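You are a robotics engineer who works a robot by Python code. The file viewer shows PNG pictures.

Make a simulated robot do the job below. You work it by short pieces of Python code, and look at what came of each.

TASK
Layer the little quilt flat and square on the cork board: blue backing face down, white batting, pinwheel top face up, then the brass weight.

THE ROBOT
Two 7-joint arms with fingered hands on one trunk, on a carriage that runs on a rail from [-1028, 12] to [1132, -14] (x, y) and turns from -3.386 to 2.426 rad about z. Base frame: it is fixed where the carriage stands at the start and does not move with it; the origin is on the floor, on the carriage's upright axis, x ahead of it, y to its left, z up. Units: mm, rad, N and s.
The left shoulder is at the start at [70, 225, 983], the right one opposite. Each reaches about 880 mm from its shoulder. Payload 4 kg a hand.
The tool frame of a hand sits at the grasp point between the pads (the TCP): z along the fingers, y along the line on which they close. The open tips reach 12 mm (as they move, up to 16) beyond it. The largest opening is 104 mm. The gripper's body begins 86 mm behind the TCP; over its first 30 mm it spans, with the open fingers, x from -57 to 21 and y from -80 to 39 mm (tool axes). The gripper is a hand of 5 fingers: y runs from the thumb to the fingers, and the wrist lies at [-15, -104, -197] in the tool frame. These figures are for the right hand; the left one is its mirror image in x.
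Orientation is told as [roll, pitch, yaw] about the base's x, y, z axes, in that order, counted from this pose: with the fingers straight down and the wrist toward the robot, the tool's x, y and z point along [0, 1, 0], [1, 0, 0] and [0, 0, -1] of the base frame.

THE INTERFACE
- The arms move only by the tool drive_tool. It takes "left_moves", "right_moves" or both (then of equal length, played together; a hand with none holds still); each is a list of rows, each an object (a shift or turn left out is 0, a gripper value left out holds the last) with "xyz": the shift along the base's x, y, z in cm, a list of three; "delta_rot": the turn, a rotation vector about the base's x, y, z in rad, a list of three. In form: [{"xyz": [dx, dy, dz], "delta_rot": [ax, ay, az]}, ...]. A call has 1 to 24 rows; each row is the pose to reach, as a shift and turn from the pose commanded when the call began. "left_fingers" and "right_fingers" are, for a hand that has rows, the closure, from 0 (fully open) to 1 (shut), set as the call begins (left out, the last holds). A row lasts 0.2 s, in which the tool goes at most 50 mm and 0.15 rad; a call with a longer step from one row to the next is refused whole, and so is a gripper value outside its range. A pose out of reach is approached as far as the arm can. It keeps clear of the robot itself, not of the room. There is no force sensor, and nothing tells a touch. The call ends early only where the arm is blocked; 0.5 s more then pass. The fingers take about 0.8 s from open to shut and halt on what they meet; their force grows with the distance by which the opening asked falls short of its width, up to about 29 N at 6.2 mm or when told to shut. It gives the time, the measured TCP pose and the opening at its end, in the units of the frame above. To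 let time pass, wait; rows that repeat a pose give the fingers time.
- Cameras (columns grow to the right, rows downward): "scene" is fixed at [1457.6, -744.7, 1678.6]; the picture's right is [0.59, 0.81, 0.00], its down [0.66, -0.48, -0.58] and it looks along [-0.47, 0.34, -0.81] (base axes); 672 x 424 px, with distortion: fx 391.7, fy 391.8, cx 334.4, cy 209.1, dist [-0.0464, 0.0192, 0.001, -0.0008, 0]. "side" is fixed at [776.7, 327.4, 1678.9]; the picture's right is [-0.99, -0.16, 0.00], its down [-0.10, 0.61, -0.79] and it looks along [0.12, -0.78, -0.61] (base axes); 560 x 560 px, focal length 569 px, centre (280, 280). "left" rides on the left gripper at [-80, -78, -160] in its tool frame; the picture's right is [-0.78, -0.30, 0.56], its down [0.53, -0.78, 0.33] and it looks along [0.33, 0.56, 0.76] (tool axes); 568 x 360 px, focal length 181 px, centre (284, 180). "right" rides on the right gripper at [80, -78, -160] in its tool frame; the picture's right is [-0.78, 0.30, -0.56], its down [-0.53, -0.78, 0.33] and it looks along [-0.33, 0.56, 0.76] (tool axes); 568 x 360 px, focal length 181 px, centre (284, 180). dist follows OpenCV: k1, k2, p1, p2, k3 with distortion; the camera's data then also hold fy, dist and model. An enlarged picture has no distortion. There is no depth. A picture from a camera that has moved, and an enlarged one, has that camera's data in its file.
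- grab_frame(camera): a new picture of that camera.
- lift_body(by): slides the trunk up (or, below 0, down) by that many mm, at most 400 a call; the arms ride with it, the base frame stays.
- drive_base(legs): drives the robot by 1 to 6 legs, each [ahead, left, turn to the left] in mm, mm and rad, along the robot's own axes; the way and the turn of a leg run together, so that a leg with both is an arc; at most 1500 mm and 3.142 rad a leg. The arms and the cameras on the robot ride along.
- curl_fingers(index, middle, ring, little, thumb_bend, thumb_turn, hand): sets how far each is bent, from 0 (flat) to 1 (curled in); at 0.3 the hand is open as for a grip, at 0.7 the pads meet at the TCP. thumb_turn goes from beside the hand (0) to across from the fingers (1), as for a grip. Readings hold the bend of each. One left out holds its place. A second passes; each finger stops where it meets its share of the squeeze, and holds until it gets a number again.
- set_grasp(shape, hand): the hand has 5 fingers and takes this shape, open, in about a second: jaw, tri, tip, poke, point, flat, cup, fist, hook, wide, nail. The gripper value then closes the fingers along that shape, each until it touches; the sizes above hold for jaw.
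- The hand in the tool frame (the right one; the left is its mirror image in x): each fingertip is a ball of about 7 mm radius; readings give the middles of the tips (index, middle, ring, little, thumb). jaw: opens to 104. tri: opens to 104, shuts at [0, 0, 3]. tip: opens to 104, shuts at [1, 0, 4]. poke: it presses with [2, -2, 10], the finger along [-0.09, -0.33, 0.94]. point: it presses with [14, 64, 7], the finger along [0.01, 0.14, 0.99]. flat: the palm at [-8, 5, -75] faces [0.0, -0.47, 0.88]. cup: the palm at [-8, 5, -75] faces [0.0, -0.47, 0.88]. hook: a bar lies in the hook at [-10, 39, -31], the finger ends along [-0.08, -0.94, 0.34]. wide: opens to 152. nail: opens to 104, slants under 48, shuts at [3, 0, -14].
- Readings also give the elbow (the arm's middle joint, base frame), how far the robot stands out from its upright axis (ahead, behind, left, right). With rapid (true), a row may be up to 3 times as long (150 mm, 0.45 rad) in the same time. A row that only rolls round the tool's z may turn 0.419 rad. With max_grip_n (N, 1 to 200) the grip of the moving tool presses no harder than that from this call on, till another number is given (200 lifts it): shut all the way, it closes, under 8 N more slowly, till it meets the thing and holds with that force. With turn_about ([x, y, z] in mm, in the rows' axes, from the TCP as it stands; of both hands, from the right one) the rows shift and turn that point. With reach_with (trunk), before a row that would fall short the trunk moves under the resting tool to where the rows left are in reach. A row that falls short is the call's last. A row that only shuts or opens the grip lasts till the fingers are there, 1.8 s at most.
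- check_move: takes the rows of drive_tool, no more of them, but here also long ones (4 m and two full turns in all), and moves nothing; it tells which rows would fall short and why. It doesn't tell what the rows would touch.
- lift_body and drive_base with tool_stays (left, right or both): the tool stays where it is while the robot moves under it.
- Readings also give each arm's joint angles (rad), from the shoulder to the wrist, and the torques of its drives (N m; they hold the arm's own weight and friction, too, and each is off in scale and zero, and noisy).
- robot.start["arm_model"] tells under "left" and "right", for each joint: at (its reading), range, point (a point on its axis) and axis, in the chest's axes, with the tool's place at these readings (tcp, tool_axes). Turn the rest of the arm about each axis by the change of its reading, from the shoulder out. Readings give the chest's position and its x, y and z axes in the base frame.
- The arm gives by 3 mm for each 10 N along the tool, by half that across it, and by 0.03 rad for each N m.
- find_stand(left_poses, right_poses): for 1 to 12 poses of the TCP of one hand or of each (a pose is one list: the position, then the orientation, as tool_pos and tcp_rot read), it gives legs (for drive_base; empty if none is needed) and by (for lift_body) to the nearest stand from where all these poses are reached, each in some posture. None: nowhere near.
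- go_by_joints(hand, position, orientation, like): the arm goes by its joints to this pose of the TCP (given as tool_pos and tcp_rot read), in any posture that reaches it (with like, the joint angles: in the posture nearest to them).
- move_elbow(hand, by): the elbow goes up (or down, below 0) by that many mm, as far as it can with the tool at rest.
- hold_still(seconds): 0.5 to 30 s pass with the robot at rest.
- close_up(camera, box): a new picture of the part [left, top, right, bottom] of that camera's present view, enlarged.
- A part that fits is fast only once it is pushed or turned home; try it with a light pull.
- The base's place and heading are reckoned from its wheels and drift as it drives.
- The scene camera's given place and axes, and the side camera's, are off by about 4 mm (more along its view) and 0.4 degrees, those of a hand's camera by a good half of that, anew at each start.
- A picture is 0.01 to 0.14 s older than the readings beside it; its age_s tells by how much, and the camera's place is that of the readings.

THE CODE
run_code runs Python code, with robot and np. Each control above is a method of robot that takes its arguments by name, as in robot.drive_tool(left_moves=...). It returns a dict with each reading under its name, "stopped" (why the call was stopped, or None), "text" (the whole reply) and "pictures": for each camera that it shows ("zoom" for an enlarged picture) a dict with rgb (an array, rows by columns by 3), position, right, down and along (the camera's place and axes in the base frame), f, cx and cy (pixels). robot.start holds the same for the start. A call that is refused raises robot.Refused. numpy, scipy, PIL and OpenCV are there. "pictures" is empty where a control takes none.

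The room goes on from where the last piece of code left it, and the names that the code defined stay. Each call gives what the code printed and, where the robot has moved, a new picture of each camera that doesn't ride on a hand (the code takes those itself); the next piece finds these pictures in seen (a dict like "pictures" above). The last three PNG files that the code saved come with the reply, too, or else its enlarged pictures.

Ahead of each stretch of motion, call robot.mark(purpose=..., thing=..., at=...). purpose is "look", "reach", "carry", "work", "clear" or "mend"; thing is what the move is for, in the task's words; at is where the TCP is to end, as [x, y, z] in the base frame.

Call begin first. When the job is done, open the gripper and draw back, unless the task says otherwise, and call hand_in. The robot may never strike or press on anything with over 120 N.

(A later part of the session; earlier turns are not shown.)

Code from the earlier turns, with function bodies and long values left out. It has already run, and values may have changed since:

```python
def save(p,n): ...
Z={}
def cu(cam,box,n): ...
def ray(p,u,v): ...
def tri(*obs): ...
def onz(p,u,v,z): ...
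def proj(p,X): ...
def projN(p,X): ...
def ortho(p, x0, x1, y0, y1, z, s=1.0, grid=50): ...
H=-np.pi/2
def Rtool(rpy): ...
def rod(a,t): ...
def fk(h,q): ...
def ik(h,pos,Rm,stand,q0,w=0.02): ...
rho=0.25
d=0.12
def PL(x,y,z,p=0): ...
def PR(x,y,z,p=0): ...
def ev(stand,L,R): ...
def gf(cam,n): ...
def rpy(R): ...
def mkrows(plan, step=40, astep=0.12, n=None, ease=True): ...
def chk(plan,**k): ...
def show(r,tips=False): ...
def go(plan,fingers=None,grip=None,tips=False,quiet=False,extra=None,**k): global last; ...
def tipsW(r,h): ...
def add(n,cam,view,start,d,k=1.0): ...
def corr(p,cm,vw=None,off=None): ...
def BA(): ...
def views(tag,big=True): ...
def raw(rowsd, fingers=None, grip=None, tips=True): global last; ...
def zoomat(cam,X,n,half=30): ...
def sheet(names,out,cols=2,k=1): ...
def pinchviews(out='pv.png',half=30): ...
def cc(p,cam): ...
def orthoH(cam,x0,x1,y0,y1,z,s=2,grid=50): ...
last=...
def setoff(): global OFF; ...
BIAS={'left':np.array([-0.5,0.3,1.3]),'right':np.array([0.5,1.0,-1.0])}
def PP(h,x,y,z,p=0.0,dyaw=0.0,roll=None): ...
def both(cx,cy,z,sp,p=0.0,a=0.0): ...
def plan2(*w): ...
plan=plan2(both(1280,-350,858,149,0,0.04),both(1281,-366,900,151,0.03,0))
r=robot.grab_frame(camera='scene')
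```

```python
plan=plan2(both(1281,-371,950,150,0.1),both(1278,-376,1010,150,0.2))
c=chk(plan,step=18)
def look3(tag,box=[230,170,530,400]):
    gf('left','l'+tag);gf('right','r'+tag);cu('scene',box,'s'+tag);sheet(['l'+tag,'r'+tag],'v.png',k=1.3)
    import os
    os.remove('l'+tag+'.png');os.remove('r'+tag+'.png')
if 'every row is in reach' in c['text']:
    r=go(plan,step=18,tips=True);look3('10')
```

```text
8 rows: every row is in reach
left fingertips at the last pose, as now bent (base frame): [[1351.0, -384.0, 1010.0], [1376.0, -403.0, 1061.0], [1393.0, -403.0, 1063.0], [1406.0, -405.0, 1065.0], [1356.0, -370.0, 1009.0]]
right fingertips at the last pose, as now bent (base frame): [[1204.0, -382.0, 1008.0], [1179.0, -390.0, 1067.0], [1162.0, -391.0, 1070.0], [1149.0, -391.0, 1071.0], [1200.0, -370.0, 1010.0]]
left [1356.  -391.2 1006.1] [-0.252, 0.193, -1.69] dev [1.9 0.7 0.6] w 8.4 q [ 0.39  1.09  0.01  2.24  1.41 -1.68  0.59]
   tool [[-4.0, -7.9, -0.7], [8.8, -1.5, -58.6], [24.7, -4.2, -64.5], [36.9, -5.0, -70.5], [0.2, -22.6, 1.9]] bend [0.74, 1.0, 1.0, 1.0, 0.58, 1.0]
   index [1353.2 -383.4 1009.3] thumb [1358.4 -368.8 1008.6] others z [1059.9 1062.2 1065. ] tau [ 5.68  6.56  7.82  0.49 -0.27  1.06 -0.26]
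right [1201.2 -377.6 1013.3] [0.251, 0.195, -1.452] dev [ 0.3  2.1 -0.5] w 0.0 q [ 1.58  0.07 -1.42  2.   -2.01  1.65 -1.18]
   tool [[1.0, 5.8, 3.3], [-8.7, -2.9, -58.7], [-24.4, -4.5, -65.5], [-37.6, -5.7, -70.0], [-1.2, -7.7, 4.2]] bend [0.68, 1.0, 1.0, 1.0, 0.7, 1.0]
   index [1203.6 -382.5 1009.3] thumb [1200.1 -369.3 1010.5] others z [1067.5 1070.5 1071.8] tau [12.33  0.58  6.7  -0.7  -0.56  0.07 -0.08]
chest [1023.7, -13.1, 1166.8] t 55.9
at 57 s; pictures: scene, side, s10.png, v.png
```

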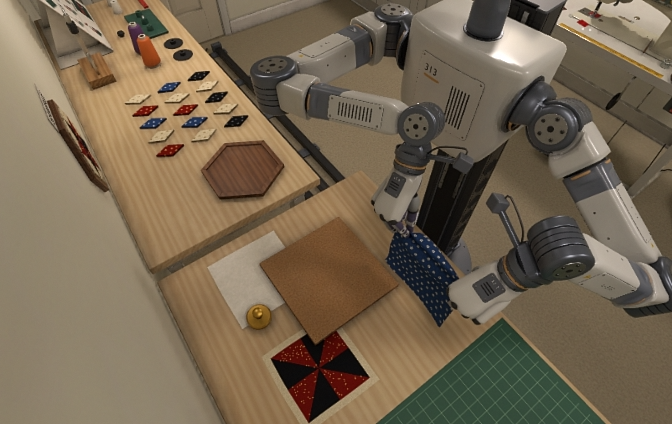

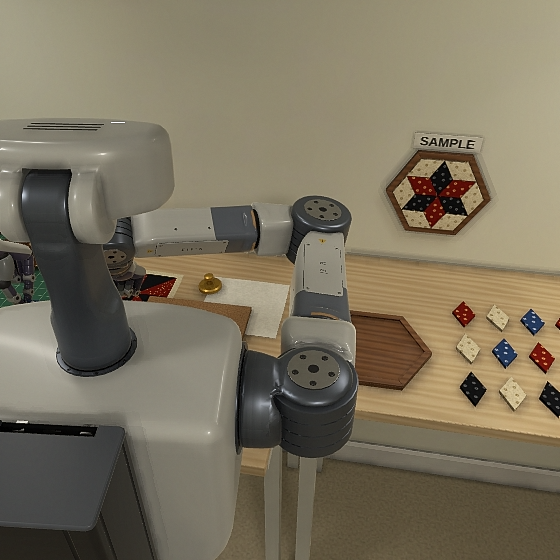

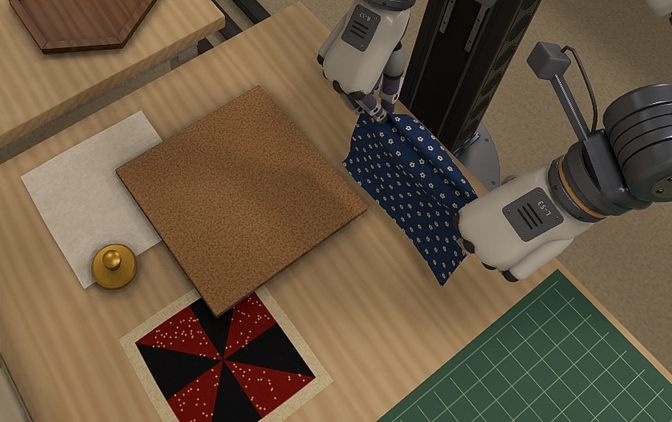

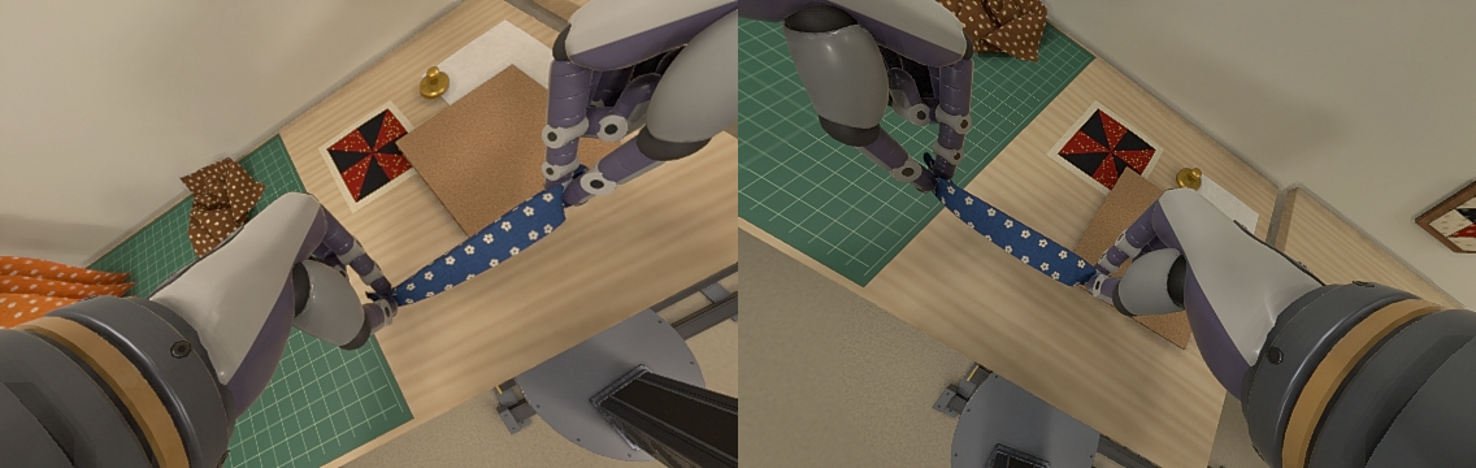

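```python
def ony(p,u,v,y):
    o,dd=ray(p,u,v);return np.round(o+dd*(y-o[1])/dd[1],1)
sc=cc(Z['s10'],'scene')
for y in(-370,-378,-386): print(y,ony(sc,343,163,y),ony(sc,443,287,y))
print([onz(sc,u,v,z) for u,v,z in[(260,86,831),(368,209,830),(217,317,834),(116,171,834)]])
cu('scene',[370,215,482,335],'s11')
cu('left',[290,160,440,255],'l11');cu('right',[130,120,300,230],'r11');sheet(['l11','r11'],'v.png',k=1.3)
```

```text
-370 [1157.5 -370.   818.2] [1358.5 -370.   789.1]
-378 [1163.8 -378.   836.5] [1360.6 -378.   808.1]
-386 [1170.2 -386.   854.8] [1362.7 -386.   827. ]
[array([ 994.1, -391.3,  831. ]), array([1232.2, -392.7,  830. ]), array([1231.7, -630.6,  834. ]), array([ 993.1, -630.8,  834. ])]
at 57 s; pictures: l11.png, r11.png, v.png
```

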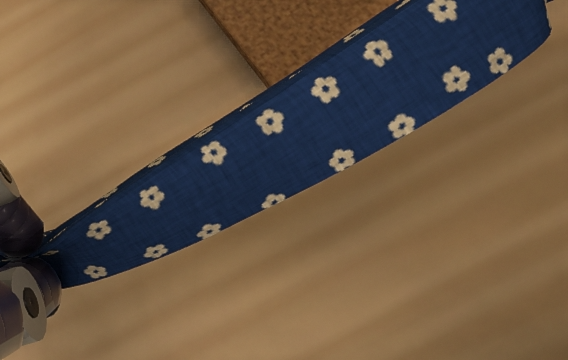

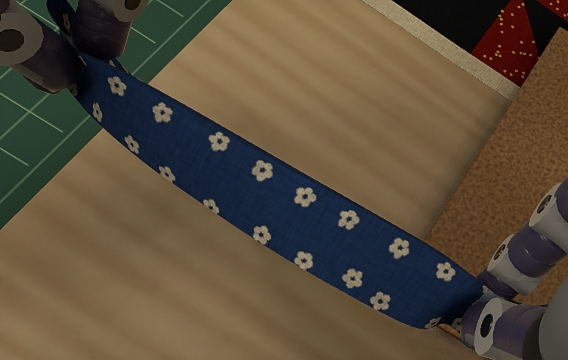

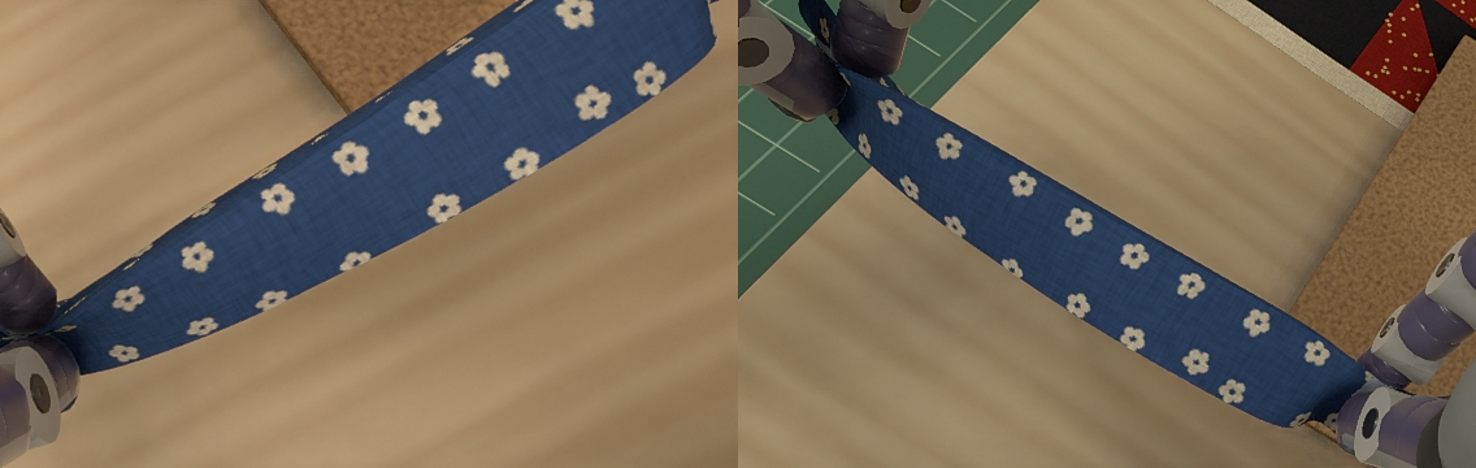

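```python
robot.mark(purpose='carry',thing='blue backing',at=[1115,-570,850])
plan=plan2(both(1195,-368,1008,150,0.3),both(1126,-374,1002,150,0.35),both(1120,-412,985,150,0.35),both(1119,-478,950,150,0.35))
c=chk(plan,step=22)
if 'every row is in reach' in c['text']:
    r=go(plan,step=22,tips=True);look3('12')
    sheet([orthoH(c,970,1250,-650,-370,832,2.3,25) for c in('left','right')],'o.png')
```

```text
16 rows: every row is in reach
left fingertips at the last pose, as now bent (base frame): [[1192.0, -486.0, 949.0], [1216.0, -513.0, 996.0], [1233.0, -512.0, 999.0], [1246.0, -515.0, 1001.0], [1197.0, -472.0, 950.0]]
right fingertips at the last pose, as now bent (base frame): [[1045.0, -485.0, 947.0], [1021.0, -500.0, 1005.0], [1004.0, -502.0, 1008.0], [991.0, -502.0, 1010.0], [1041.0, -473.0, 951.0]]
left [1193.7 -492.5  943.7] [-0.252, 0.349, -1.694] dev [-1.5  0.7  0.5] w 7.4 q [ 1.01  0.7  -0.89  1.94  1.18 -1.62  0.9 ]
   tool [[-4.9, -6.4, 0.7], [8.8, -1.5, -58.6], [24.7, -4.2, -64.5], [36.9, -5.0, -70.5], [0.9, -19.8, 2.3]] bend [0.74, 1.0, 1.0, 1.0, 0.58, 1.0]
   index [1189.5 -486.1  946.4] thumb [1196.4 -473.2  948.2] others z [ 995.5  998.  1000.9] tau [11.76 -0.12  8.56  1.9  -0.31  0.92 -0.17]
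right [1042.4 -482.2  953.9] [0.247, 0.35, -1.451] dev [ 0.4 -0.1  0.5] w 0.0 q [ 1.4   0.6  -1.38  2.   -1.92  1.45 -1.67]
   tool [[1.0, 5.8, 3.3], [-8.7, -2.9, -58.7], [-24.4, -4.5, -65.5], [-37.6, -5.7, -70.0], [-1.2, -6.6, 4.0]] bend [0.67, 1.0, 1.0, 1.0, 0.7, 1.0]
   index [1044.7 -486.4  949.1] thumb [1041.3 -474.6  952.2] others z [1006.4 1009.5 1011. ] tau [13.76 -0.04  6.7   0.82 -0.41 -0.21  0.02]
chest [1024.7, -13.0, 1166.5] t 60.3
at 64 s; pictures: scene, side, s12.png, v.png, o.png
```

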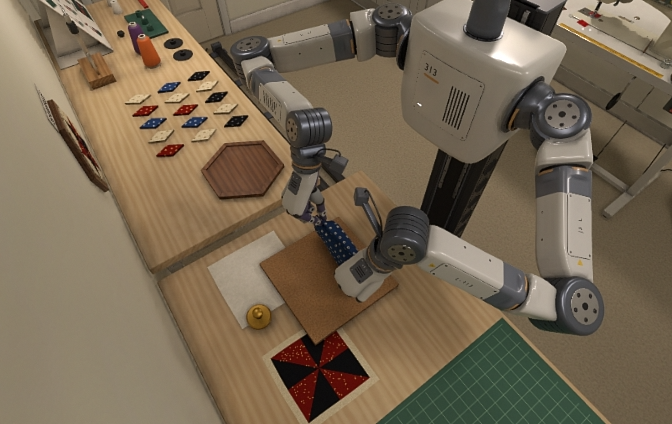

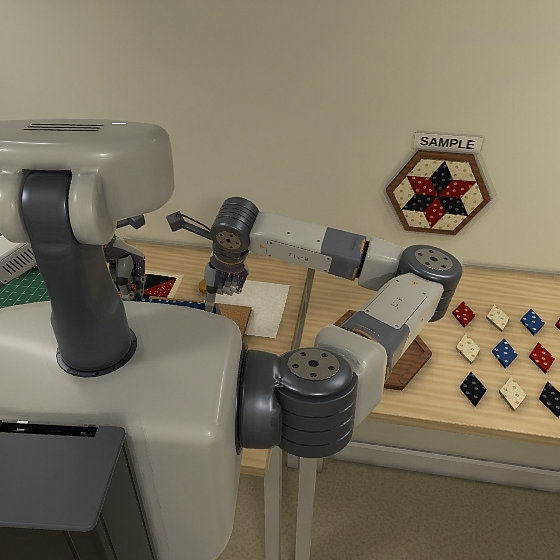

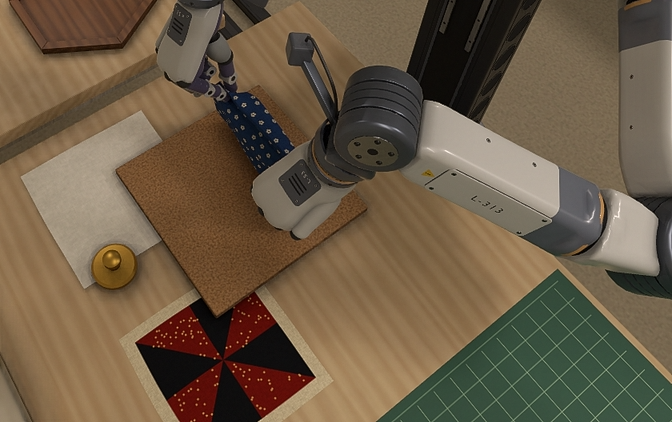

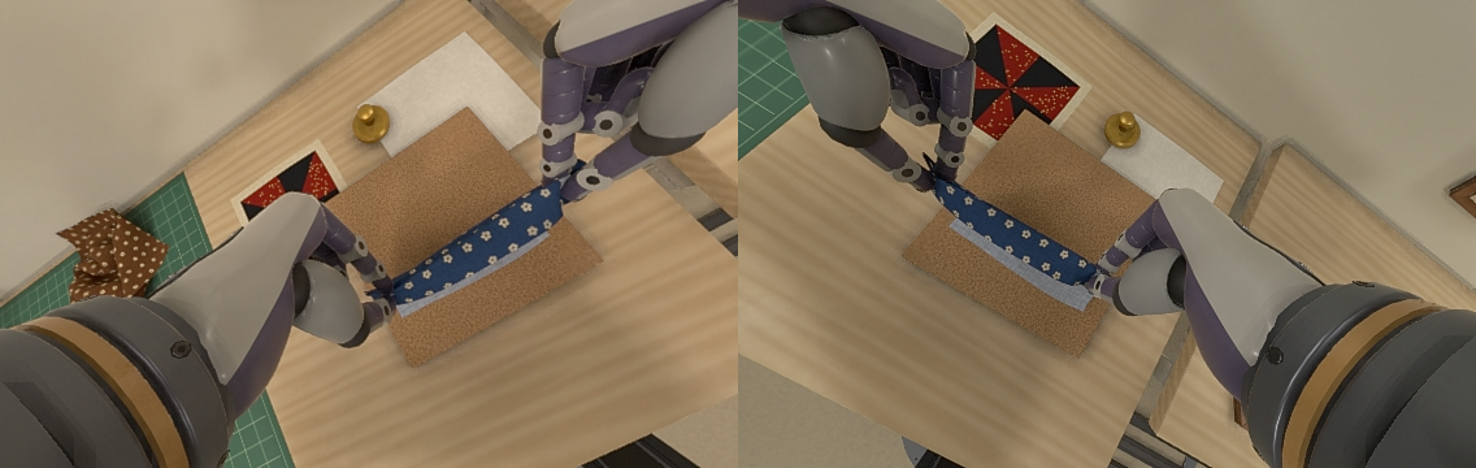

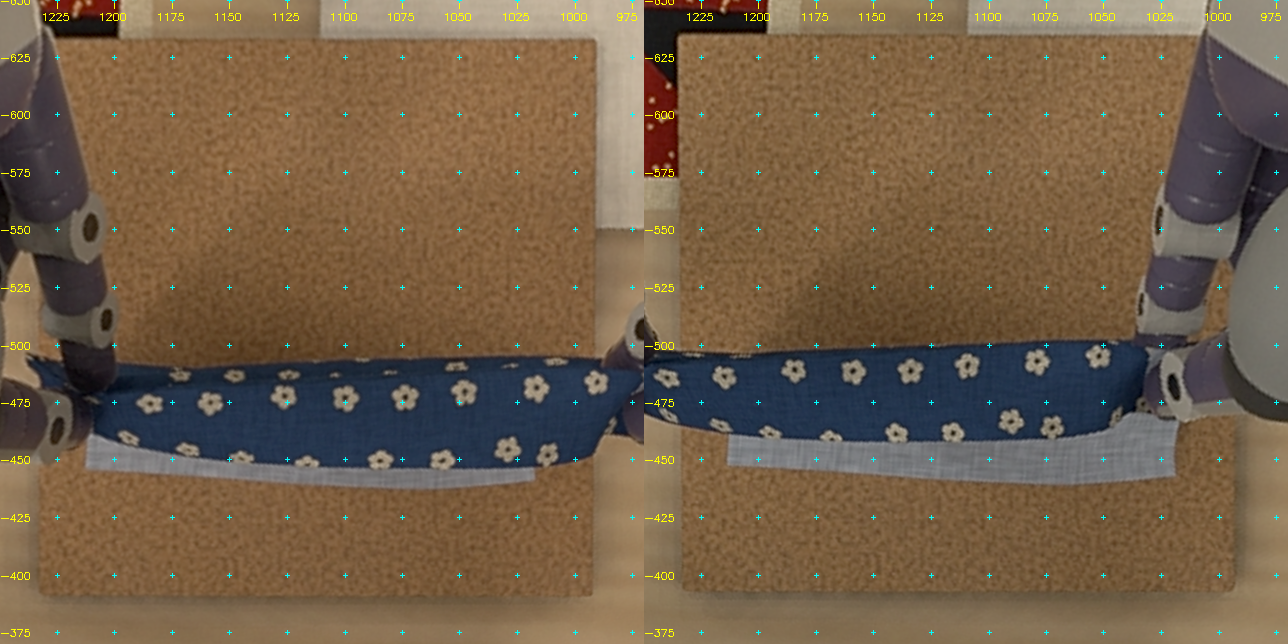

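```python
robot.mark(purpose='mend',thing='blue backing',at=[1115,-446,950])
plan=plan2(both(1118,-448,974,150,0.35,0.01),both(1116,-394,980,150,0.35,0.03),both(1115.5,-415,967,150,0.35,0.035),both(1115.5,-446,950,150,0.35,0.035))
c=chk(plan,step=17)
if 'every row is in reach' in c['text']:
    r=go(plan,step=17,tips=True)
    sheet([orthoH(c,970,1250,-650,-370,832,2.3,25) for c in('left','right')],'o.png')
```

```text
12 rows: every row is in reach
left fingertips at the last pose, as now bent (base frame): [[1187.0, -452.0, 948.0], [1213.0, -477.0, 996.0], [1231.0, -476.0, 999.0], [1243.0, -478.0, 1001.0], [1194.0, -439.0, 949.0]]
right fingertips at the last pose, as now bent (base frame): [[1042.0, -455.0, 947.0], [1019.0, -472.0, 1005.0], [1002.0, -474.0, 1008.0], [989.0, -475.0, 1010.0], [1038.0, -444.0, 951.0]]
left [1191.3 -457.1  942.8] [-0.253, 0.351, -1.655] dev [-0.8  1.5 -0.4] w 7.4 q [ 0.96  0.75 -0.87  2.07  1.17 -1.64  1.02]
   tool [[-4.9, -6.4, 0.7], [8.8, -1.5, -58.6], [24.7, -4.2, -64.5], [36.9, -5.0, -70.5], [0.9, -19.8, 2.3]] bend [0.74, 1.0, 1.0, 1.0, 0.58, 1.0]
   index [1186.9 -450.9  945.5] thumb [1193.2 -437.8  947.3] others z [994.5 997.1 999.9] tau [10.71 -0.13  7.94  1.32 -0.35  0.95 -0.25]
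right [1040.3 -451.7  951.7] [0.252, 0.355, -1.417] dev [ 1.7  1.1 -1.7] w 0.0 q [ 1.39  0.62 -1.38  2.1  -1.92  1.47 -1.62]
   tool [[1.0, 5.8, 3.3], [-8.7, -2.9, -58.7], [-24.4, -4.5, -65.5], [-37.6, -5.7, -70.0], [-1.2, -6.6, 4.0]] bend [0.67, 1.0, 1.0, 1.0, 0.7, 1.0]
   index [1042.7 -455.8  946.9] thumb [1039.  -444.2  950.1] others z [1004.  1007.  1008.5] tau [12.68  0.98  6.34  0.86 -0.45 -0.14 -0.01]
chest [1024.8, -12.9, 1166.4] t 67.4
at 69 s; pictures: scene, side, o.png
```

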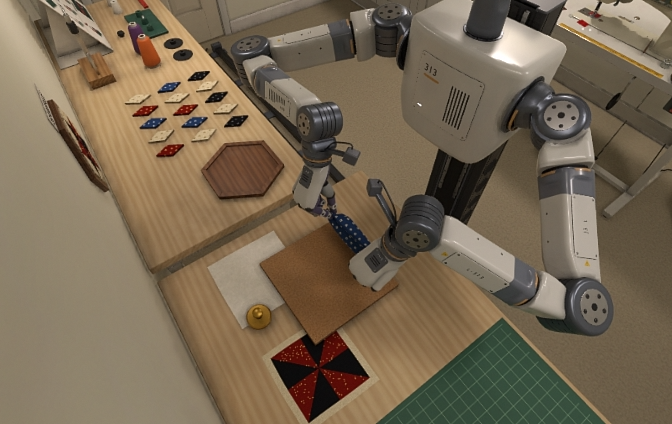

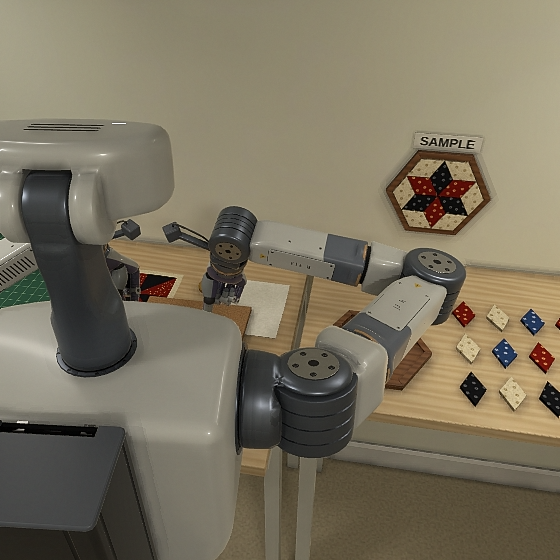

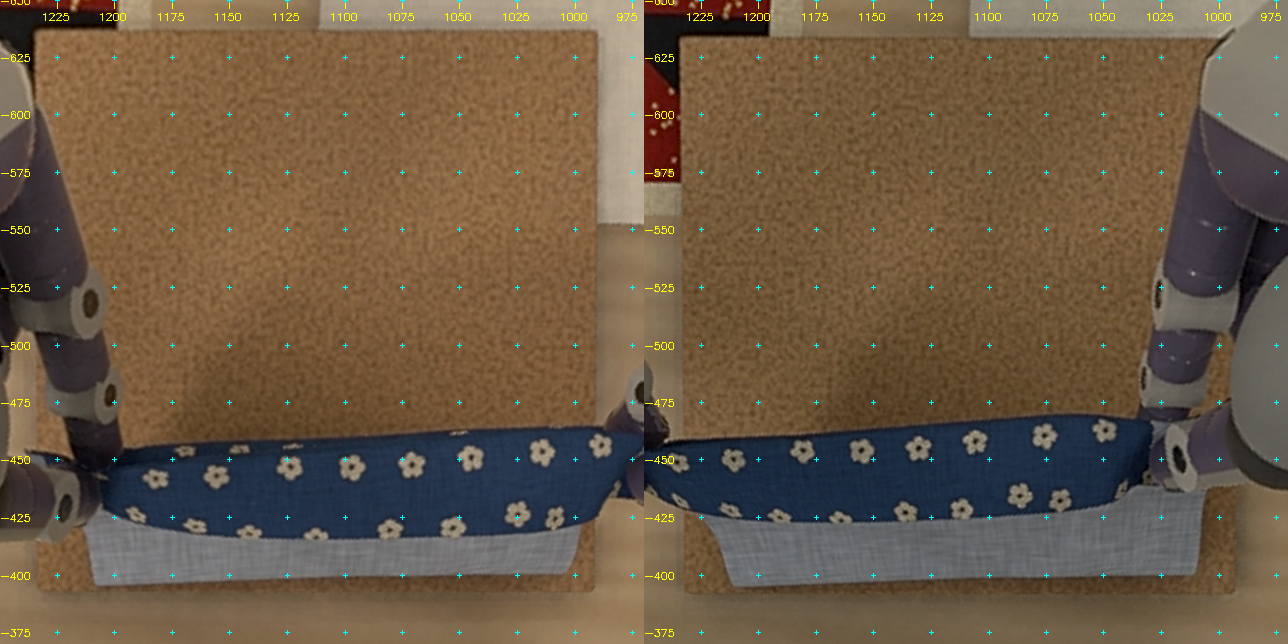

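```python
cu('left',[290,150,480,290],'l13');cu('right',[110,120,320,270],'r13');cu('scene',[300,190,412,300],'s13')
sheet(['l13','r13'],'v.png',k=1.3)
sheet([orthoH(c,970,1250,-500,-370,832,2.3,25) for c in('left','right')],'o.png')
print(Z['l13']['position'],Z['r13']['position'])
```

```text
[1156.2 -443.6 1136.1] [1076.8 -434.  1142.9]
at 74 s; pictures: s13.png, v.png, o.png
```

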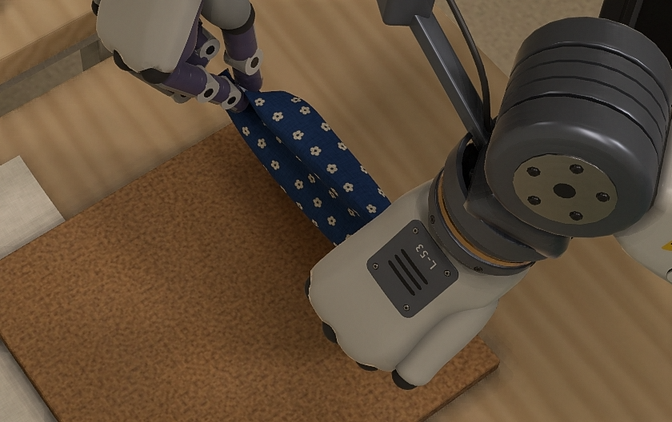

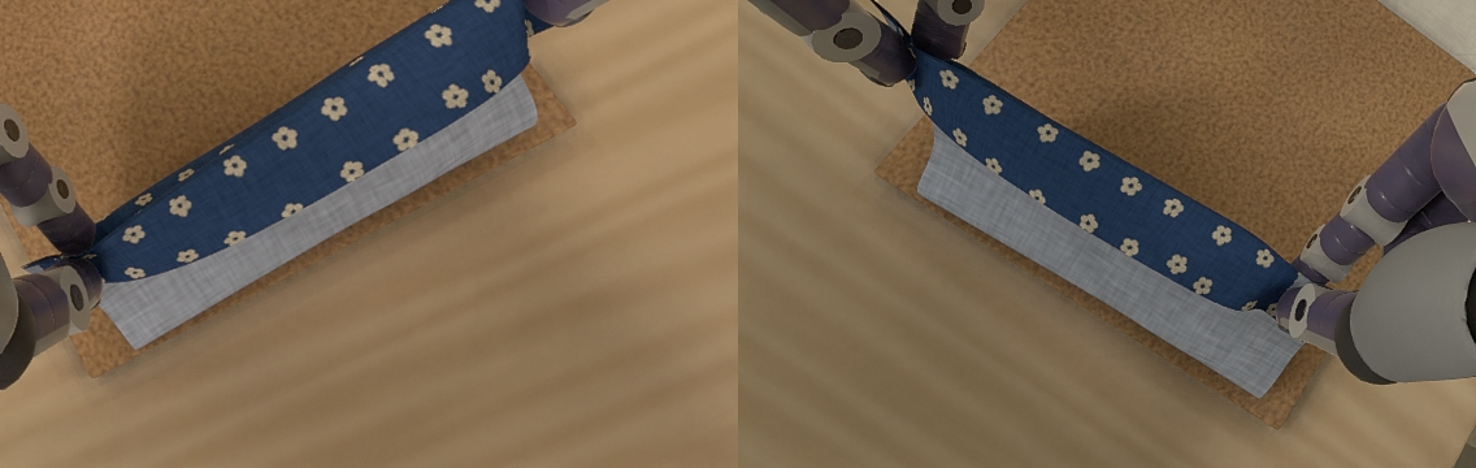

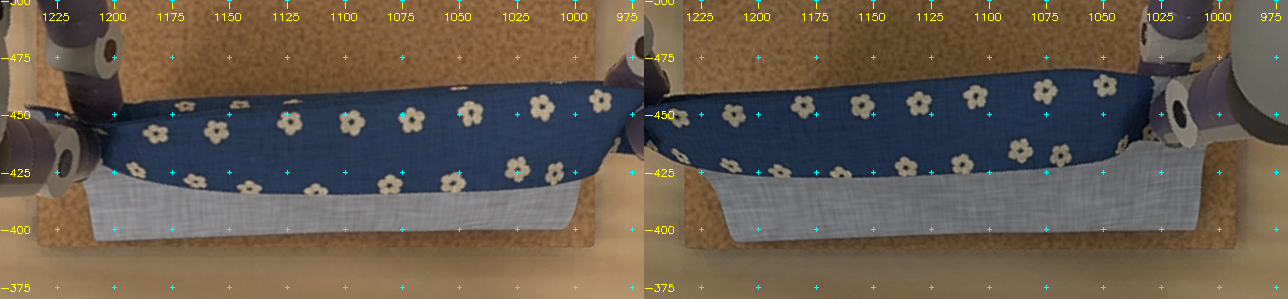

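```python
robot.mark(purpose='mend',thing='blue backing',at=[1116,-358,970])
plan=plan2(both(1116,-410,968,150,0.35,0.03),both(1116,-358,971,150,0.35,0.03))
c=chk(plan,step=20)
if 'every row is in reach' in c['text']:
    r=go(plan,step=20,tips=True)
    import time
    for i in range(2):
        cu('scene',[310,190,422,300],'s14%d'%i)
    cu('left',[290,130,480,290],'l14');cu('right',[110,110,320,270],'r14')
    sheet(['s140','s141','l14','r14'],'v.png',k=1.1)
```

```text
7 rows: every row is in reach
left fingertips at the last pose, as now bent (base frame): [[1188.0, -364.0, 969.0], [1214.0, -390.0, 1017.0], [1231.0, -389.0, 1020.0], [1244.0, -391.0, 1022.0], [1194.0, -351.0, 970.0]]
right fingertips at the last pose, as now bent (base frame): [[1043.0, -367.0, 968.0], [1019.0, -383.0, 1026.0], [1002.0, -386.0, 1029.0], [989.0, -386.0, 1031.0], [1038.0, -356.0, 972.0]]
left [1192.5 -370.6  962.8] [-0.255, 0.349, -1.664] dev [-0.1  0.4 -1.4] w 7.4 q [ 0.92  0.87 -0.8   2.38  1.26 -1.7   1.2 ]
   tool [[-4.9, -6.4, 0.7], [8.8, -1.5, -58.6], [24.7, -4.2, -64.5], [36.9, -5.0, -70.5], [0.9, -19.8, 2.3]] bend [0.74, 1.0, 1.0, 1.0, 0.58, 1.0]
   index [1188.1 -364.3  965.5] thumb [1194.6 -351.3  967.3] others z [1014.5 1017.  1019.9] tau [ 8.32  0.89  7.43  0.62 -0.22  0.76 -0.22]
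right [1040.5 -362.6  973.5] [0.252, 0.352, -1.421] dev [ 1.4  1.8 -0.9] w 0.0 q [ 1.42  0.59 -1.35  2.37 -1.9   1.59 -1.34]
   tool [[2.0, 5.0, 3.4], [-8.7, -2.9, -58.7], [-24.4, -4.5, -65.5], [-37.6, -5.7, -70.0], [-1.2, -6.6, 4.0]] bend [0.67, 1.0, 1.0, 1.0, 0.7, 1.0]
   index [1043.8 -365.9  969.2] thumb [1039.2 -355.1  971.9] others z [1025.8 1028.9 1030.3] tau [11.81 -0.36  5.38 -0.12 -0.37  0.02 -0.07]
chest [1024.6, -12.9, 1166.4] t 76.1
at 78 s; pictures: scene, side, l14.png, r14.png, v.png
```

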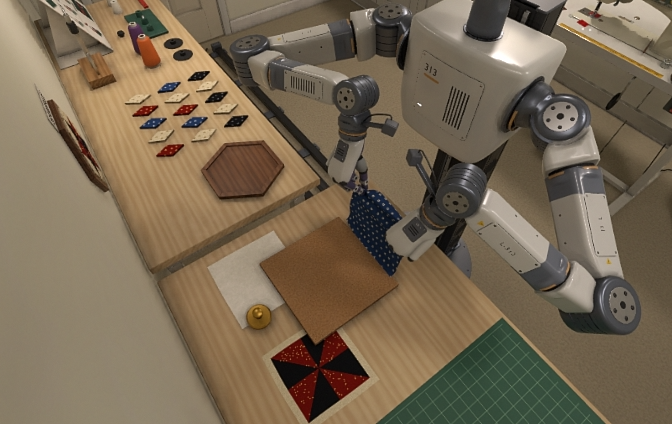

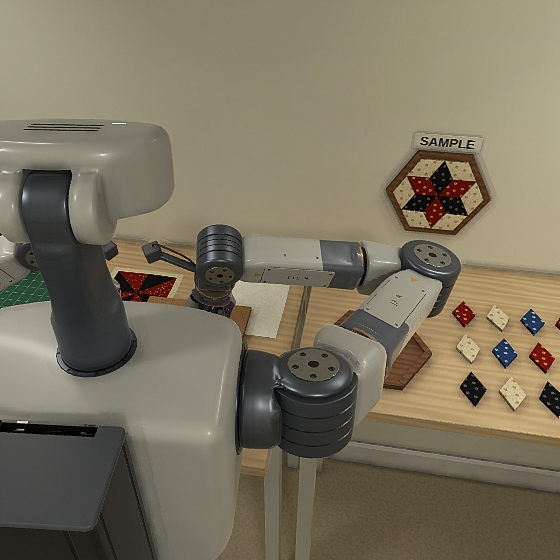

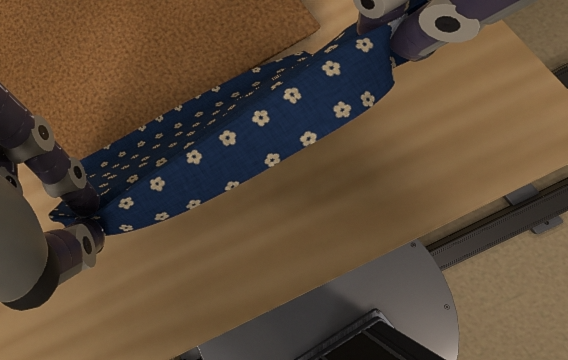

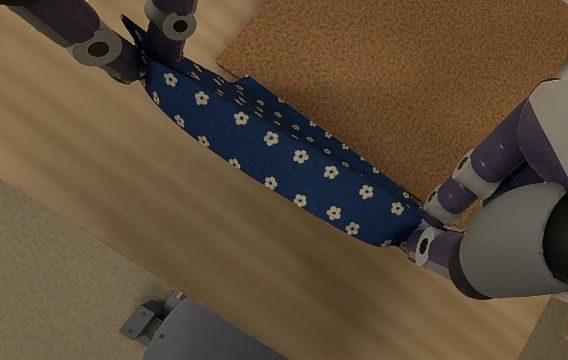

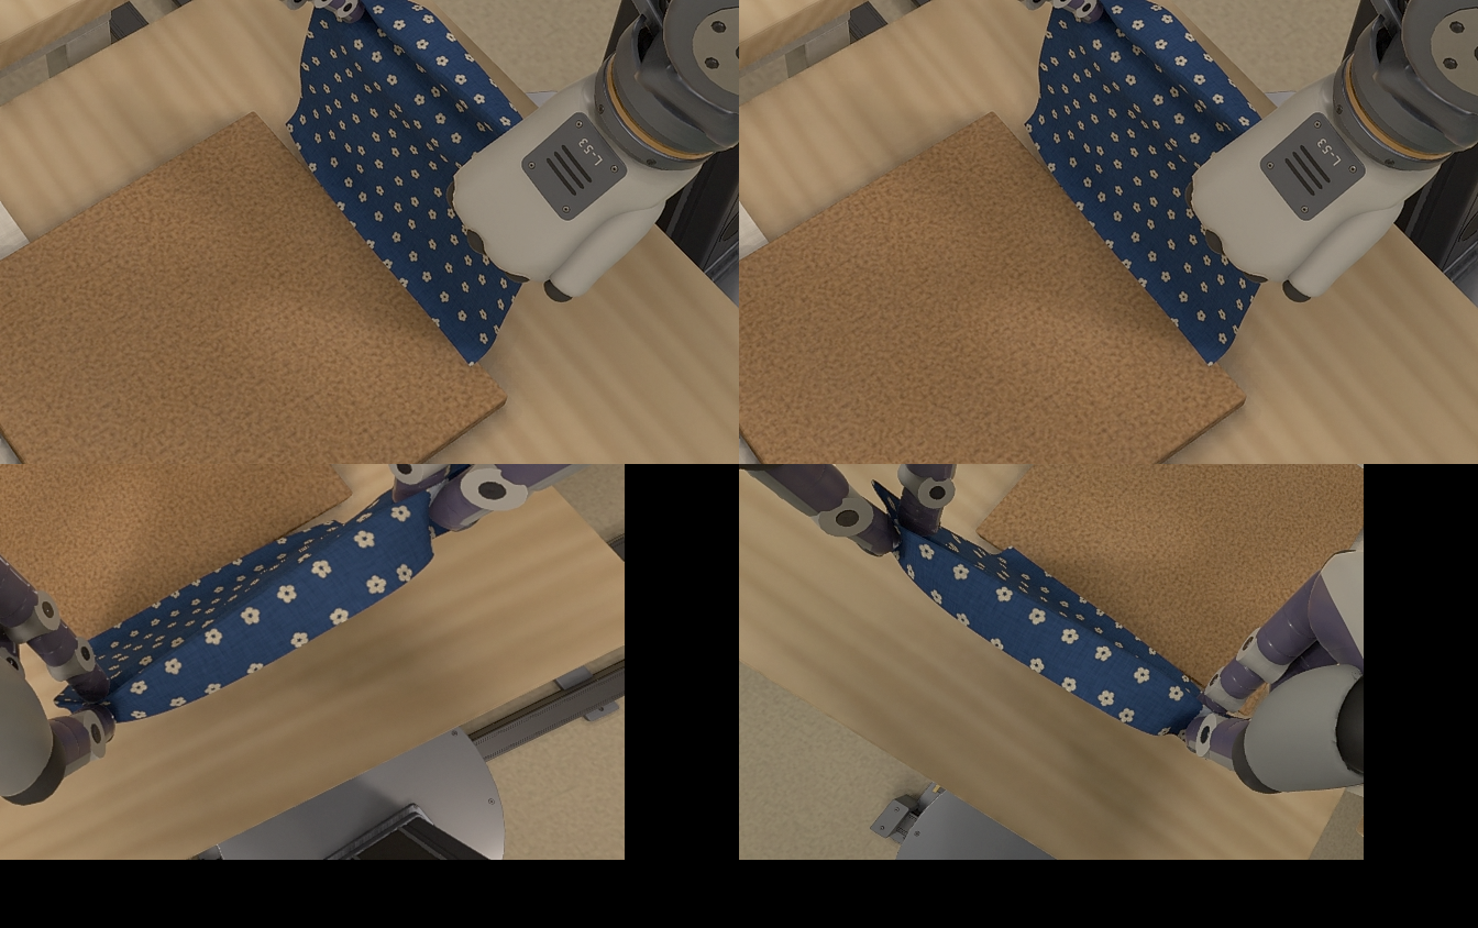

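```python
sc=cc(Z['s140'],'scene');l=cc(Z['l14'],'left');rr=cc(Z['r14'],'right')
print('left corner',tri((sc,472/1.1,366/1.1),(rr,247,76)))
print('right corner',tri((sc,286/1.1,126/1.1),(l,303,50)))
print('board NL',tri((sc,506/1.1,399/1.1),(rr,217,61)),'NR',tri((sc,253/1.1,111/1.1),(l,319,29)))
```

```text
left corner (array([1205.8, -396.6,  834.6]), [0.3, 0.3])
right corner (array([1014.2, -383.8,  836.3]), [0.5, 0.5])
board NL (array([1231.4, -393.5,  832.1]), [0.2, 0.2]) NR (array([ 992.3, -391.9,  831.8]), [1.0, 1.0])
at 78 s; pictures: none, as the robot has not moved
```

```python
robot.mark(purpose='carry',thing='blue backing',at=[1116,-468,925])
BIAS={'left':np.array([-0.5,0.8,-1.5]),'right':np.array([1.0,1.2,-0.5])}
plan=plan2(both(1117,-343,965,150,0.35,0.0),both(1117,-356,958,150,0.35,0.0),both(1117,-412,958,150,0.35,0.01),both(1116.5,-432,950,150,0.35,0.02),both(1116,-452,937,150,0.35,0.02),both(1116,-468,925,150,0.35,0.02))
c=chk(plan,step=13)
if 'every row is in reach' in c['text']:
    r=go(plan,step=13,tips=True)
    cu('left',[290,150,480,300],'l15');cu('right',[110,120,320,280],'r15');sheet(['l15','r15'],'v.png',k=1.3)
    sheet([orthoH(c,970,1250,-650,-370,832,2.3,25) for c in('left','right')],'o.png')
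```

```text
15 rows: every row is in reach
left fingertips at the last pose, as now bent (base frame): [[1188.0, -475.0, 925.0], [1213.0, -501.0, 974.0], [1231.0, -501.0, 977.0], [1243.0, -503.0, 979.0], [1194.0, -463.0, 927.0]]
right fingertips at the last pose, as now bent (base frame): [[1042.0, -476.0, 922.0], [1018.0, -492.0, 979.0], [1001.0, -495.0, 982.0], [988.0, -495.0, 984.0], [1038.0, -465.0, 925.0]]
left [1192.9 -481.4  920.5] [-0.245, 0.349, -1.674] dev [ 0.5  0.8 -0.5] w 7.4 q [ 0.95  0.71 -0.89  1.98  1.13 -1.6   0.93]
   tool [[-4.9, -6.4, 0.7], [8.8, -1.5, -58.6], [24.7, -4.2, -64.5], [36.9, -5.0, -70.5], [0.9, -19.8, 2.3]] bend [0.74, 1.0, 1.0, 1.0, 0.58, 1.0]
   index [1188.6 -475.1  923.2] thumb [1195.2 -462.1  925. ] others z [972.4 975.1 978.1] tau [12.16 -0.04  8.37  1.72 -0.3   0.75 -0.28]
right [1038.3 -473.   925.6] [0.243, 0.349, -1.432] dev [-0.3  0.8 -2.3] w 0.0 q [ 1.35  0.62 -1.41  2.03 -1.98  1.42 -1.67]
   tool [[2.0, 5.0, 3.4], [-8.7, -2.9, -58.7], [-24.4, -4.5, -65.5], [-37.6, -5.7, -70.0], [-1.2, -6.6, 4.0]] bend [0.67, 1.0, 1.0, 1.0, 0.7, 1.0]
   index [1041.5 -476.3  921.2] thumb [1037.  -465.5  923.9] others z [978.2 981.4 982.9] tau [12.89  1.1   6.16  1.1  -0.51 -0.02  0.  ]
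chest [1024.7, -13.1, 1166.4] t 82.1
at 84 s; pictures: scene, side, r15.png, v.png, o.png
```

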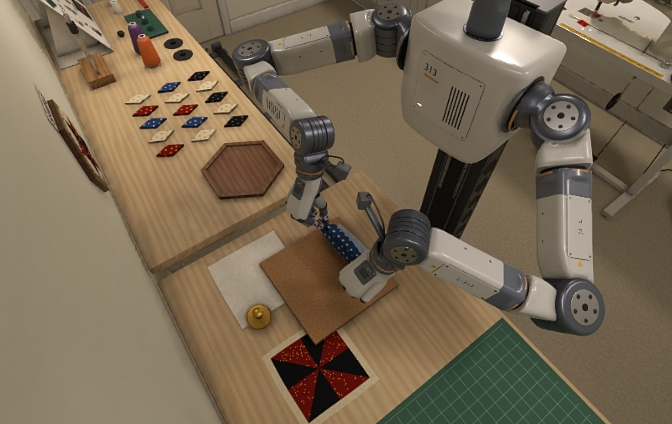

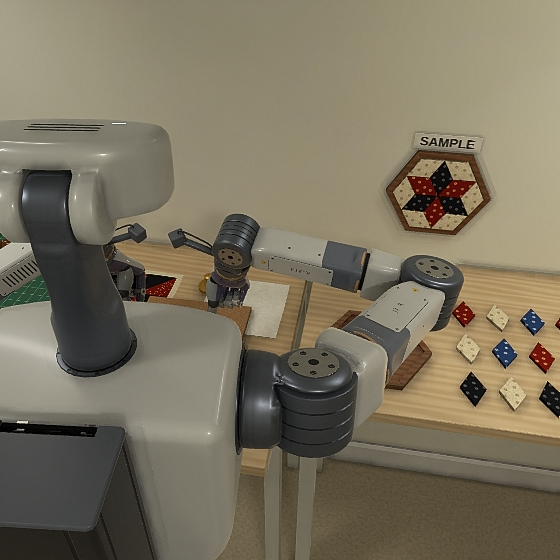

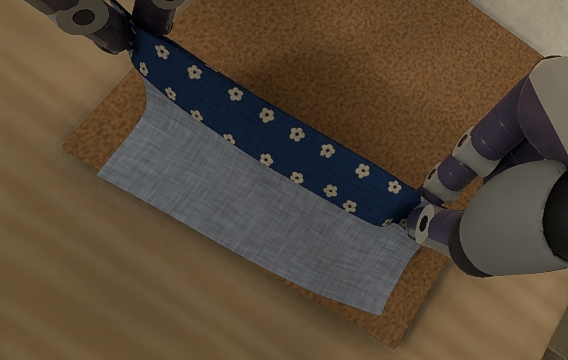

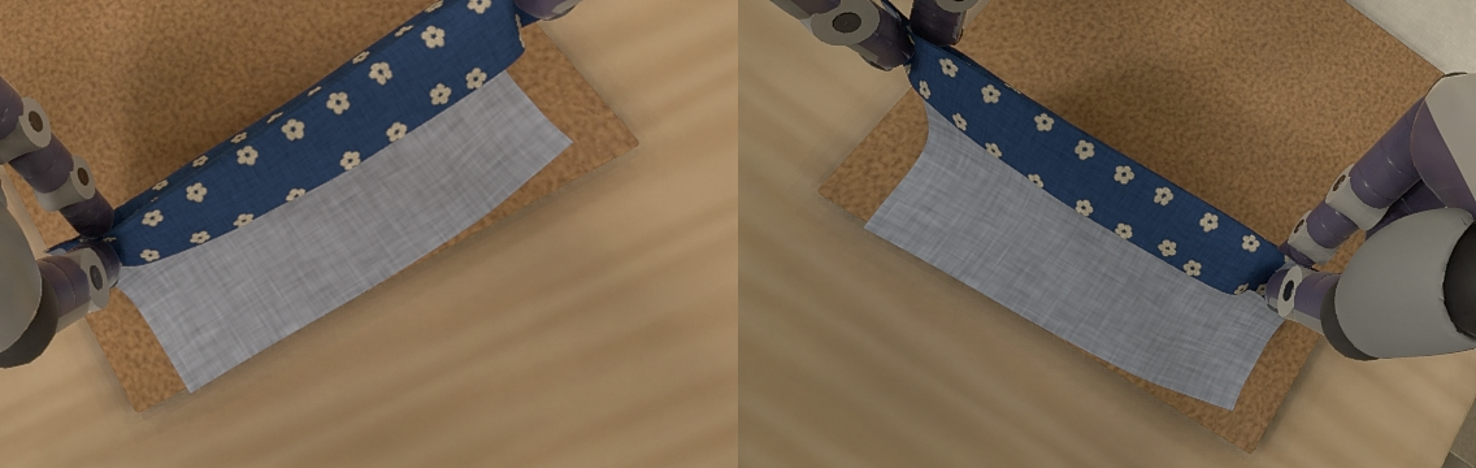

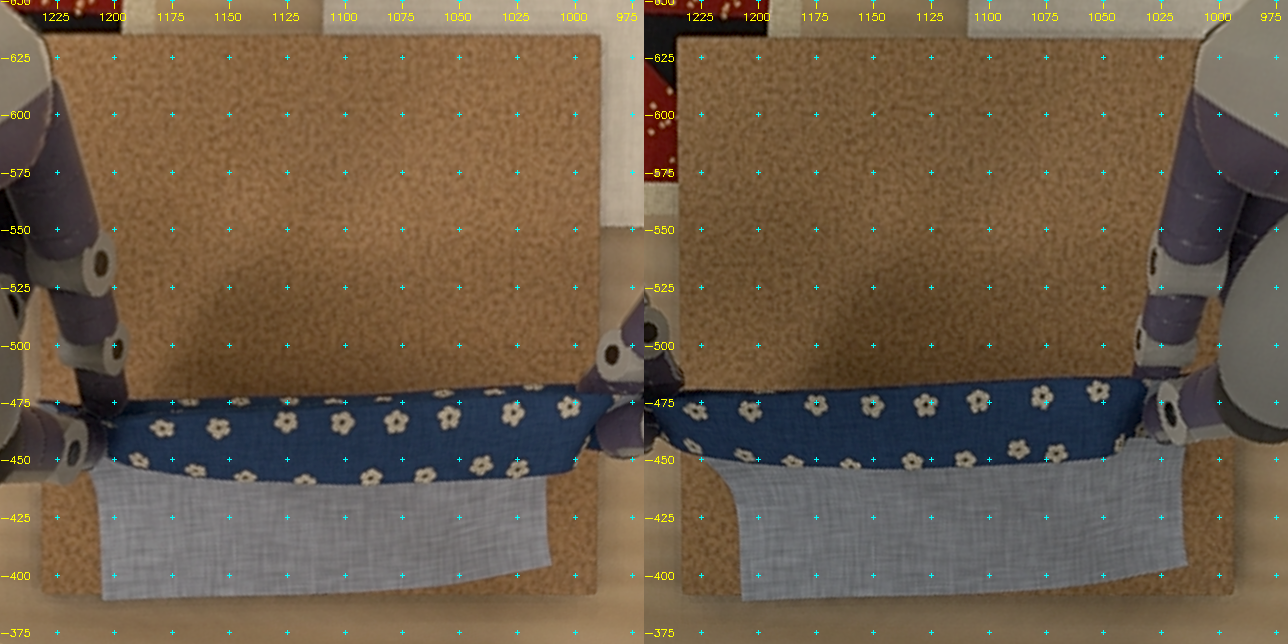

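```python
robot.mark(purpose='carry',thing='blue backing',at=[1116,-548,846])
plan=plan2(both(1117,-498,910,150,0.28,-0.02),both(1118,-520,890,150,0.2,-0.04))
c=chk(plan,step=13)
if 'every row is in reach' in c['text']:
    r=go(plan,step=13,tips=True)
    sheet([orthoH(c,970,1250,-650,-370,832,2.3,25) for c in('left','right')],'o.png')
```

```text
7 rows: every row is in reach
left fingertips at the last pose, as now bent (base frame): [[1189.0, -532.0, 892.0], [1215.0, -552.0, 943.0], [1232.0, -552.0, 946.0], [1244.0, -554.0, 948.0], [1197.0, -519.0, 891.0]]
right fingertips at the last pose, as now bent (base frame): [[1044.0, -524.0, 888.0], [1018.0, -530.0, 947.0], [1001.0, -531.0, 950.0], [988.0, -530.0, 951.0], [1040.0, -512.0, 890.0]]
left [1193.2 -539.   889.7] [-0.245, 0.201, -1.728] dev [-0.2  0.4  1.4] w 7.4 q [ 0.9   0.68 -0.91  1.84  1.   -1.39  0.76]
   tool [[-4.9, -6.4, 0.7], [8.8, -1.5, -58.6], [24.7, -4.2, -64.5], [36.9, -5.0, -70.5], [0.9, -19.8, 2.3]] bend [0.74, 1.0, 1.0, 1.0, 0.58, 1.0]
   index [1189.3 -532.1  891.5] thumb [1196.6 -519.4  891.3] others z [943.6 946.  948.9] tau [11.96 -0.35  8.34  2.35 -0.37  1.04 -0.21]
right [1042.1 -518.5  891.9] [0.253, 0.195, -1.49] dev [ 1.7  2.4 -1.4] w 0.0 q [ 1.29  0.61 -1.46  1.98 -2.22  1.32 -1.63]
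   tool [[2.1, 3.8, 4.2], [-8.7, -2.9, -58.7], [-24.4, -4.5, -65.5], [-37.6, -5.7, -70.0], [-1.2, -7.6, 4.6]] bend [0.68, 1.0, 1.0, 1.0, 0.7, 1.0]
   index [1045.4 -521.3  887.7] thumb [1041.4 -510.2  888.7] others z [946.1 949.  950.3] tau [13.39  0.49  6.66  1.73 -0.62 -0.01  0.01]
chest [1024.7, -12.9, 1166.4] t 85.5
at 86 s; pictures: scene, side, o.png
```

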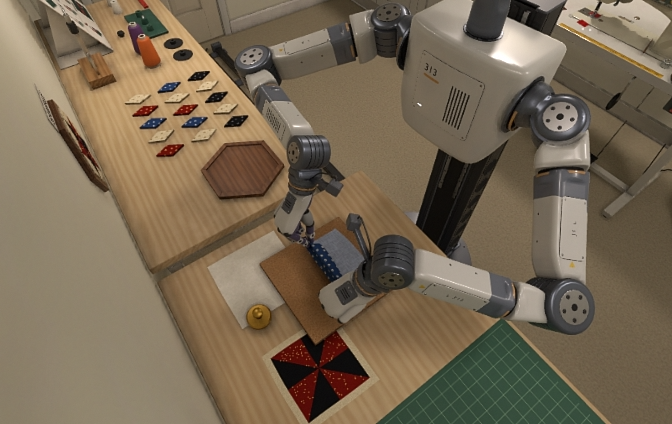

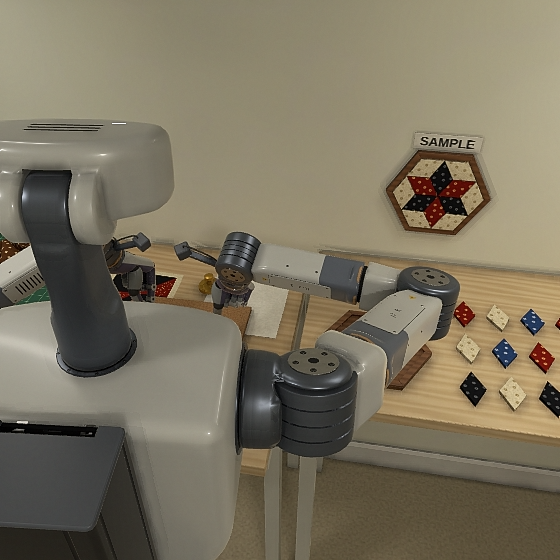

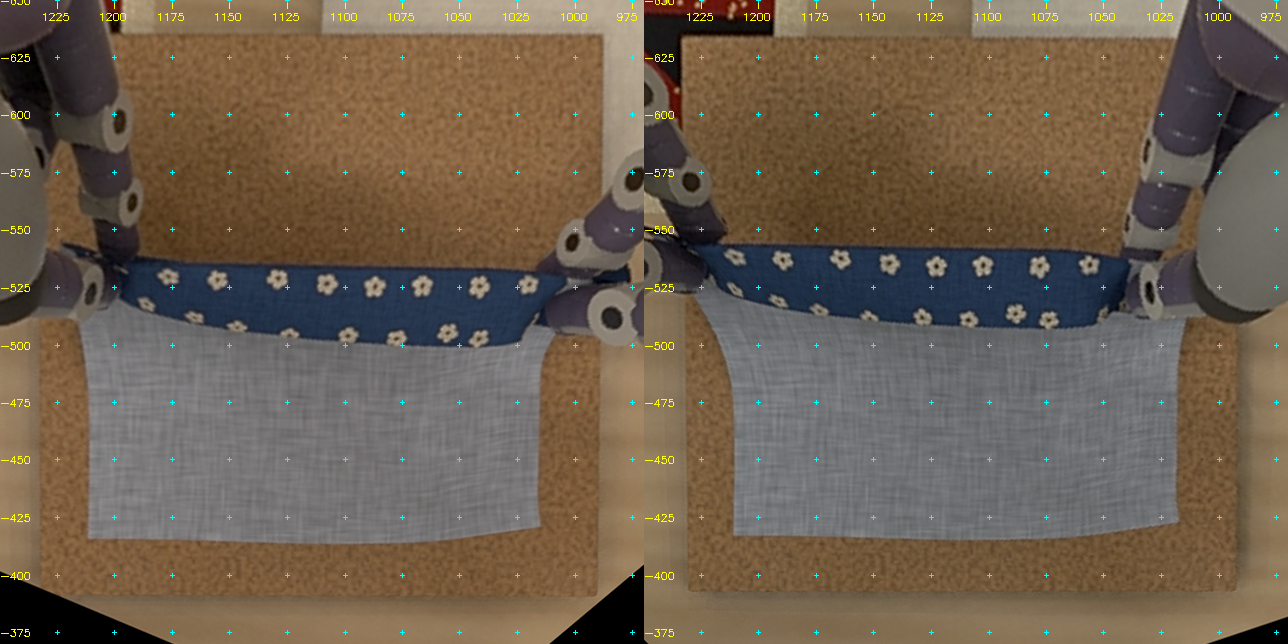

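```python
setoff();BIAS={'left':np.array([-0.3,0.6,0.5]),'right':np.array([1.0,1.5,-1.3])}
plan=plan2(both(1117.5,-529,868,149,0.1,-0.045),both(1117,-539,847.5,149,-0.03,-0.045))
c=chk(plan,step=12)
if 'every row is in reach' in c['text']:
    r=go(plan,step=12,tips=True)
    pinchviews(half=50)
    sheet([orthoH(c,970,1250,-650,-370,833,2.3,25) for c in('left','right')],'o.png')
```

```text
5 rows: every row is in reach
left fingertips at the last pose, as now bent (base frame): [[1188.0, -548.0, 850.0], [1215.0, -556.0, 904.0], [1232.0, -556.0, 906.0], [1245.0, -558.0, 908.0], [1195.0, -536.0, 846.0]]
right fingertips at the last pose, as now bent (base frame): [[1044.0, -542.0, 849.0], [1017.0, -535.0, 907.0], [1000.0, -536.0, 910.0], [987.0, -535.0, 910.0], [1040.0, -530.0, 848.0]]
left [1192.3 -554.8  848.8] [-0.253, -0.03, -1.737] dev [0.4 1.4 0.4] w 7.4 q [ 0.75  0.73 -0.92  1.89  0.78 -1.09  0.76]
   tool [[-4.9, -6.4, 0.7], [8.8, -1.5, -58.6], [24.7, -4.2, -64.5], [36.9, -5.0, -70.5], [0.9, -19.8, 2.3]] bend [0.74, 1.0, 1.0, 1.0, 0.58, 1.0]
   index [1188.5 -547.7  849.2] thumb [1195.9 -535.4  845.8] others z [903.3 904.9 907.6] tau [10.92  0.11  8.6   3.53 -0.44  1.15 -0.17]
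right [1039.1 -538.3  851.1] [0.252, -0.03, -1.494] dev [-1.1  0.7 -1.9] w 0.0 q [ 1.18  0.62 -1.55  2.   -2.61  1.23 -1.51]
   tool [[2.1, 3.8, 4.2], [-8.7, -2.9, -58.7], [-24.4, -4.5, -65.5], [-37.6, -5.7, -70.0], [-1.2, -7.6, 4.6]] bend [0.68, 1.0, 1.0, 1.0, 0.7, 1.0]
   index [1042.5 -542.   847.7] thumb [1038.5 -530.9  846.1] others z [905.7 908.3 909.3] tau [12.34  0.22  6.22  1.95 -0.77 -0.18  0.01]
chest [1024.3, -12.0, 1168.4] t 87.0
at 87 s; pictures: scene, side, pv.png, o.png
```

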